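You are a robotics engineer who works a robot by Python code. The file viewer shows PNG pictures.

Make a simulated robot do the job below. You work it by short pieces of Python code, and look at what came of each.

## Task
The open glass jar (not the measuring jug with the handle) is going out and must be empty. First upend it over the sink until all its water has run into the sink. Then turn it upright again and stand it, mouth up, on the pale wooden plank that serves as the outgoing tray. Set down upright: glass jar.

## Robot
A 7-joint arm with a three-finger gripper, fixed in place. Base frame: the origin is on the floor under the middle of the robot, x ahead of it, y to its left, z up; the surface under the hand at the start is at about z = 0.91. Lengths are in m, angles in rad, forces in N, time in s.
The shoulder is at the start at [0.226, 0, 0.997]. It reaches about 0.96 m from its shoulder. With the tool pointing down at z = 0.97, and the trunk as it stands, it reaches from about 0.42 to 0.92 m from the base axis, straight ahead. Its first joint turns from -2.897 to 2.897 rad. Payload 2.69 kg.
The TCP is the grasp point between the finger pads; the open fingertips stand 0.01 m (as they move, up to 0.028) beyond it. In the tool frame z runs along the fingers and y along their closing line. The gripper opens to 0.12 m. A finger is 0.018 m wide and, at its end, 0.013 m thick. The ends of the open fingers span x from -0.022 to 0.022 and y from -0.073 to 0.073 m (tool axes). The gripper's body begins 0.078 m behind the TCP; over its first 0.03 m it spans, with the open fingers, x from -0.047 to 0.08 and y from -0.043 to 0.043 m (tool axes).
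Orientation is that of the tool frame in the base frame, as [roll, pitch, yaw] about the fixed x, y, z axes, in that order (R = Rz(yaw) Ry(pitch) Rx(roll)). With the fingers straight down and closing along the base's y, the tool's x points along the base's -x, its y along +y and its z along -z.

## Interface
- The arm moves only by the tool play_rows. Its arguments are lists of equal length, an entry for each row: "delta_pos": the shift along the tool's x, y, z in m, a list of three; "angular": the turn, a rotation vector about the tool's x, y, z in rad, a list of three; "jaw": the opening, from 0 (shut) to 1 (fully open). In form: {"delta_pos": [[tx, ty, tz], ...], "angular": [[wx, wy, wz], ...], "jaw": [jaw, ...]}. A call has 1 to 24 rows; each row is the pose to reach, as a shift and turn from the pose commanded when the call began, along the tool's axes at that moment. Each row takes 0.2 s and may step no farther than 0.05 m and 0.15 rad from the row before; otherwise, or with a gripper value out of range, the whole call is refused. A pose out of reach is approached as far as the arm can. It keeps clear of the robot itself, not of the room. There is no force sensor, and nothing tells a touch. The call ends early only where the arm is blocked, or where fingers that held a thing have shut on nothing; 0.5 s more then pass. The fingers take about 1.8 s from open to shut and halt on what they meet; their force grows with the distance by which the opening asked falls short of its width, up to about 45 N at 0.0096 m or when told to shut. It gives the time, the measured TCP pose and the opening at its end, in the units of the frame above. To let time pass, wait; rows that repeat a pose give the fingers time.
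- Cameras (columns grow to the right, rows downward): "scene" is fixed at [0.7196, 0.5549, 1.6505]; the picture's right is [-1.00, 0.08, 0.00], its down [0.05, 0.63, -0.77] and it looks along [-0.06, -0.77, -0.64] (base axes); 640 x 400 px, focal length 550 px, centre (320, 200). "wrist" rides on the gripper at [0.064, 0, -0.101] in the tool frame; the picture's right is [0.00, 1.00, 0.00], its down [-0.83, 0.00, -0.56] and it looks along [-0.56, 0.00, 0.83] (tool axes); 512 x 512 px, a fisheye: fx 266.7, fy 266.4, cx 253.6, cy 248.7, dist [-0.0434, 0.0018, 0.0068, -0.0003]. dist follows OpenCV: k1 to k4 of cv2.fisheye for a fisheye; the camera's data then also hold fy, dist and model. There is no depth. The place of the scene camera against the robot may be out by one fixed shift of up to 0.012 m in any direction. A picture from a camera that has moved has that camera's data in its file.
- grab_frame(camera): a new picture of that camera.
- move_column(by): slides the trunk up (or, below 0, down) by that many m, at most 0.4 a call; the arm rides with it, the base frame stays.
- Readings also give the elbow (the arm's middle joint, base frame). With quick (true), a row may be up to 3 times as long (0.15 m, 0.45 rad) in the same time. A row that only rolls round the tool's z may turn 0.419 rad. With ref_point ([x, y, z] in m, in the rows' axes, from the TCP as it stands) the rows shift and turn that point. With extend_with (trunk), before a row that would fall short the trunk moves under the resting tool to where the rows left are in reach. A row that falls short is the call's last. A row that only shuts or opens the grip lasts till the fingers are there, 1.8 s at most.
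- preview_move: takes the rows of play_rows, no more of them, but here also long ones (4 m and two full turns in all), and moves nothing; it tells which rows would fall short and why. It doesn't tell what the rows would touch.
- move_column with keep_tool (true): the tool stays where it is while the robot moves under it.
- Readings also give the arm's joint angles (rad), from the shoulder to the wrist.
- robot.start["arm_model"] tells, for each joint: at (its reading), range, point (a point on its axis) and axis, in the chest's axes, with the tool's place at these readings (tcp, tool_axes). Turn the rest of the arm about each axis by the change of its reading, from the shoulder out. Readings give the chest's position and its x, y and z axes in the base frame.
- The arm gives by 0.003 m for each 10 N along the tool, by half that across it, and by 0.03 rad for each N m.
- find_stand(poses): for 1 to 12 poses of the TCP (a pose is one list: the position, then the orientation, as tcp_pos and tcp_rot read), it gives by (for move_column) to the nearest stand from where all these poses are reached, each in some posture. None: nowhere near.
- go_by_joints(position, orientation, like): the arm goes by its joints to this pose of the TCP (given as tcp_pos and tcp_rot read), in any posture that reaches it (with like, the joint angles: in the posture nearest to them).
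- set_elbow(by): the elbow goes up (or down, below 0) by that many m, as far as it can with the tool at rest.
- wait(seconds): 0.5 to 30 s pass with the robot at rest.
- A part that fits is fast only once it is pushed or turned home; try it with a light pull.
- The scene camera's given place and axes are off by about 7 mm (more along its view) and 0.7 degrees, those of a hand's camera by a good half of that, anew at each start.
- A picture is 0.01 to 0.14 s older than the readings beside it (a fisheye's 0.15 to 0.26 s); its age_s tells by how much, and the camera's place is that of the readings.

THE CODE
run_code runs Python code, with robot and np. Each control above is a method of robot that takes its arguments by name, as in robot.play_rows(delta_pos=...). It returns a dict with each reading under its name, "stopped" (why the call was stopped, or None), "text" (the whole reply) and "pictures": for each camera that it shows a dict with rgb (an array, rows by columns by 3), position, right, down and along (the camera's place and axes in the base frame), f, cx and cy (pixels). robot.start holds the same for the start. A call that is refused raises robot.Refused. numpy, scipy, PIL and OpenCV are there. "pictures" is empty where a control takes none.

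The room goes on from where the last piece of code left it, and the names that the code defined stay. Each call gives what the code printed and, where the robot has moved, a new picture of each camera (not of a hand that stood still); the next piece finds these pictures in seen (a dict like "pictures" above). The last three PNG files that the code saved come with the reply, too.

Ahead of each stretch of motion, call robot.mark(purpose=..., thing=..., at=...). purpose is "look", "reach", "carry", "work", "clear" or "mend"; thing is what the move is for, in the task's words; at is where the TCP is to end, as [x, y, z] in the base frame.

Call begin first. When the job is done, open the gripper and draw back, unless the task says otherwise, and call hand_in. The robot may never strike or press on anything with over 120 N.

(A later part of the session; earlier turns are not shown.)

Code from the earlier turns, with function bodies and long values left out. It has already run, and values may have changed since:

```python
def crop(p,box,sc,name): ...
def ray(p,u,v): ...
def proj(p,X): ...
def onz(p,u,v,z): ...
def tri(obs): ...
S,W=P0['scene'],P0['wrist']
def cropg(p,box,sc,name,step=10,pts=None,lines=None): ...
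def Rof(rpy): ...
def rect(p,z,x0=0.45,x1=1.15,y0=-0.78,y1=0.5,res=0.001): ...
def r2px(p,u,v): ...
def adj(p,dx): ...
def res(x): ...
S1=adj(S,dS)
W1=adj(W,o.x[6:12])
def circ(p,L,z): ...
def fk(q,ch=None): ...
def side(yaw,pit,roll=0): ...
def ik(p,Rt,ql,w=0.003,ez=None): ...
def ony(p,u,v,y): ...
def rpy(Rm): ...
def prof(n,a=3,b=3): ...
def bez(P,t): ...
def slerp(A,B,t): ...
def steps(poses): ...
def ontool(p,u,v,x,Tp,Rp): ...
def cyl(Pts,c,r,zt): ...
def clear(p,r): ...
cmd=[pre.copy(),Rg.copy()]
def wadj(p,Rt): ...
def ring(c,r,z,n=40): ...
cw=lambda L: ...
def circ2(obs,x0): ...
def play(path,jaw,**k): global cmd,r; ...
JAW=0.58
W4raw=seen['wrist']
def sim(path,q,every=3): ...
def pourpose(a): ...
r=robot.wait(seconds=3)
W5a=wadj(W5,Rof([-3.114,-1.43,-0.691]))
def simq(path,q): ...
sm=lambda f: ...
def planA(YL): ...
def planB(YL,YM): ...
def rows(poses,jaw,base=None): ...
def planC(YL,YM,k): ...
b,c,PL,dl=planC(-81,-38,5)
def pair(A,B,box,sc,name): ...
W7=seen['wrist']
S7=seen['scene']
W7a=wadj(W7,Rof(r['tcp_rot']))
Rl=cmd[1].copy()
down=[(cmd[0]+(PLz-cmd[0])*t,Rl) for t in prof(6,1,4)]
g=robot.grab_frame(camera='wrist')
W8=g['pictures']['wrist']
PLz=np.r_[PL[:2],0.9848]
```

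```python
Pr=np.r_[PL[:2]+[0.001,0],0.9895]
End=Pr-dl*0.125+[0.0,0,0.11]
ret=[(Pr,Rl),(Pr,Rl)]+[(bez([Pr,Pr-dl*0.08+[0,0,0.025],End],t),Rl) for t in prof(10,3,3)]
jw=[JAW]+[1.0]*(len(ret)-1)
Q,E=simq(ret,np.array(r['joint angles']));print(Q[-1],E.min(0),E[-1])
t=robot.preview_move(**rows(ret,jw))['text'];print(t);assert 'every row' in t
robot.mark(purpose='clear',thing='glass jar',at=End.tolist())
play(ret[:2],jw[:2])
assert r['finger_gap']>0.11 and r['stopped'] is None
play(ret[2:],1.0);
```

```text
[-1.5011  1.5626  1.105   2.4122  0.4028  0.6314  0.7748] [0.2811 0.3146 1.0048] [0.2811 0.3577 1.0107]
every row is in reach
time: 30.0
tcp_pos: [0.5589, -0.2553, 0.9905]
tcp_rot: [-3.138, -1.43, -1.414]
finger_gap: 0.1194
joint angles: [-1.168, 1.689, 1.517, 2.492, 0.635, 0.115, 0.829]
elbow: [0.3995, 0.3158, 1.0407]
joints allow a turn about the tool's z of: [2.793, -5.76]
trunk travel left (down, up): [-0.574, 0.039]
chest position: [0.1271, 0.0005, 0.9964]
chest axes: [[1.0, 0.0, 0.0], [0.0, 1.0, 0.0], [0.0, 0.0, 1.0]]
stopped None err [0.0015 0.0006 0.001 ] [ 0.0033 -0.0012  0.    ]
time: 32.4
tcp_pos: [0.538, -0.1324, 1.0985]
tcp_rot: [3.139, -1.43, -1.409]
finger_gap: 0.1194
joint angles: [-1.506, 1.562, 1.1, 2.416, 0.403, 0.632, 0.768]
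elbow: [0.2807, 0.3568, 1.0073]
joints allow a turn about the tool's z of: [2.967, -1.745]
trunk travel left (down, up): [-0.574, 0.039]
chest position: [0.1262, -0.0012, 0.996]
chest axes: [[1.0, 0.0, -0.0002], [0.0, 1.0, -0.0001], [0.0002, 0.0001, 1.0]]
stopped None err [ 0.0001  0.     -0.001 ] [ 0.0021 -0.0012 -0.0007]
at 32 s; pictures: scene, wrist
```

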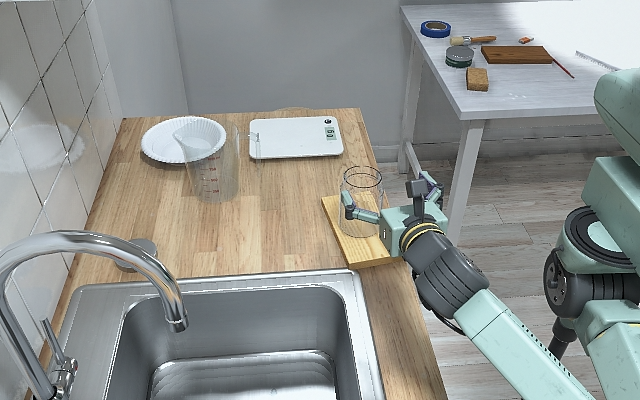

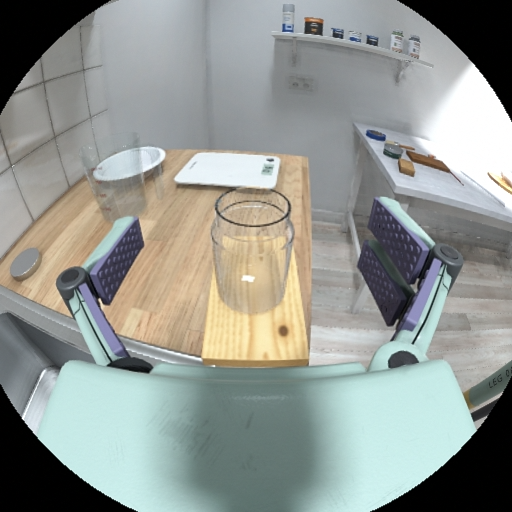

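```python
pair(S,seen['scene'],(20,95,440,400),1.9,'a.png')
cropg(seen['wrist'],(180,170,330,375),5,'b.png',step=50)
```

```text
at 32 s; pictures: a.png, b.png
```

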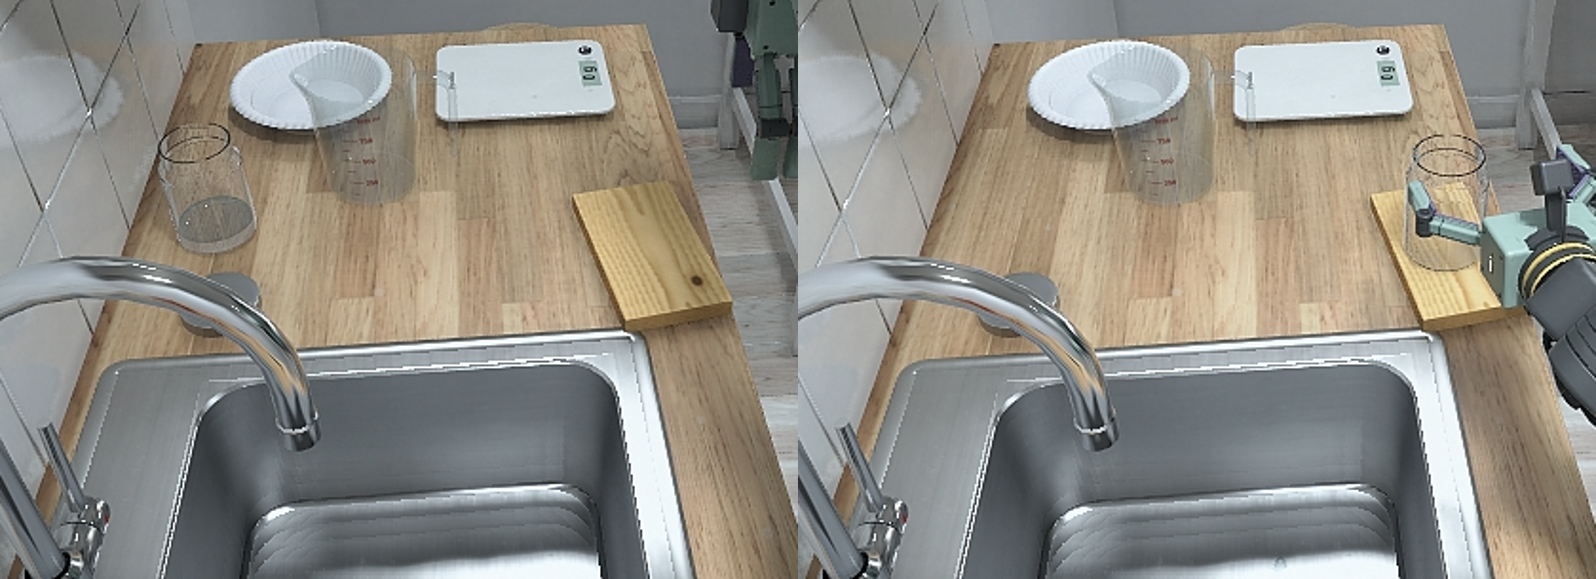

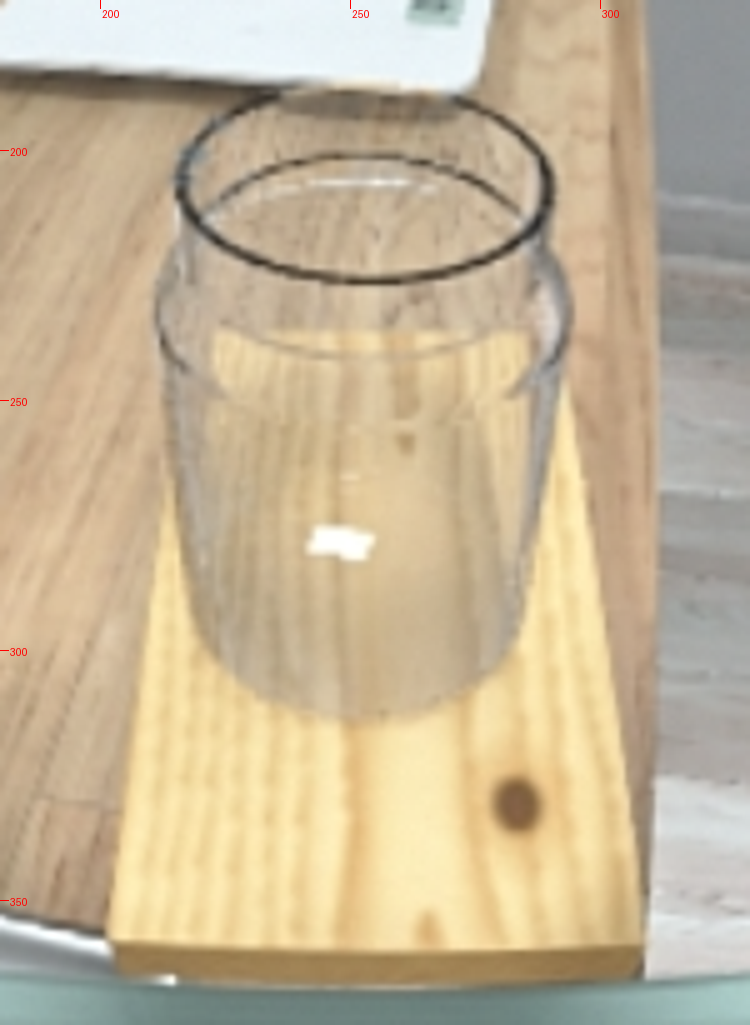

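Request:
hand_in()

```text
Handed in.
```

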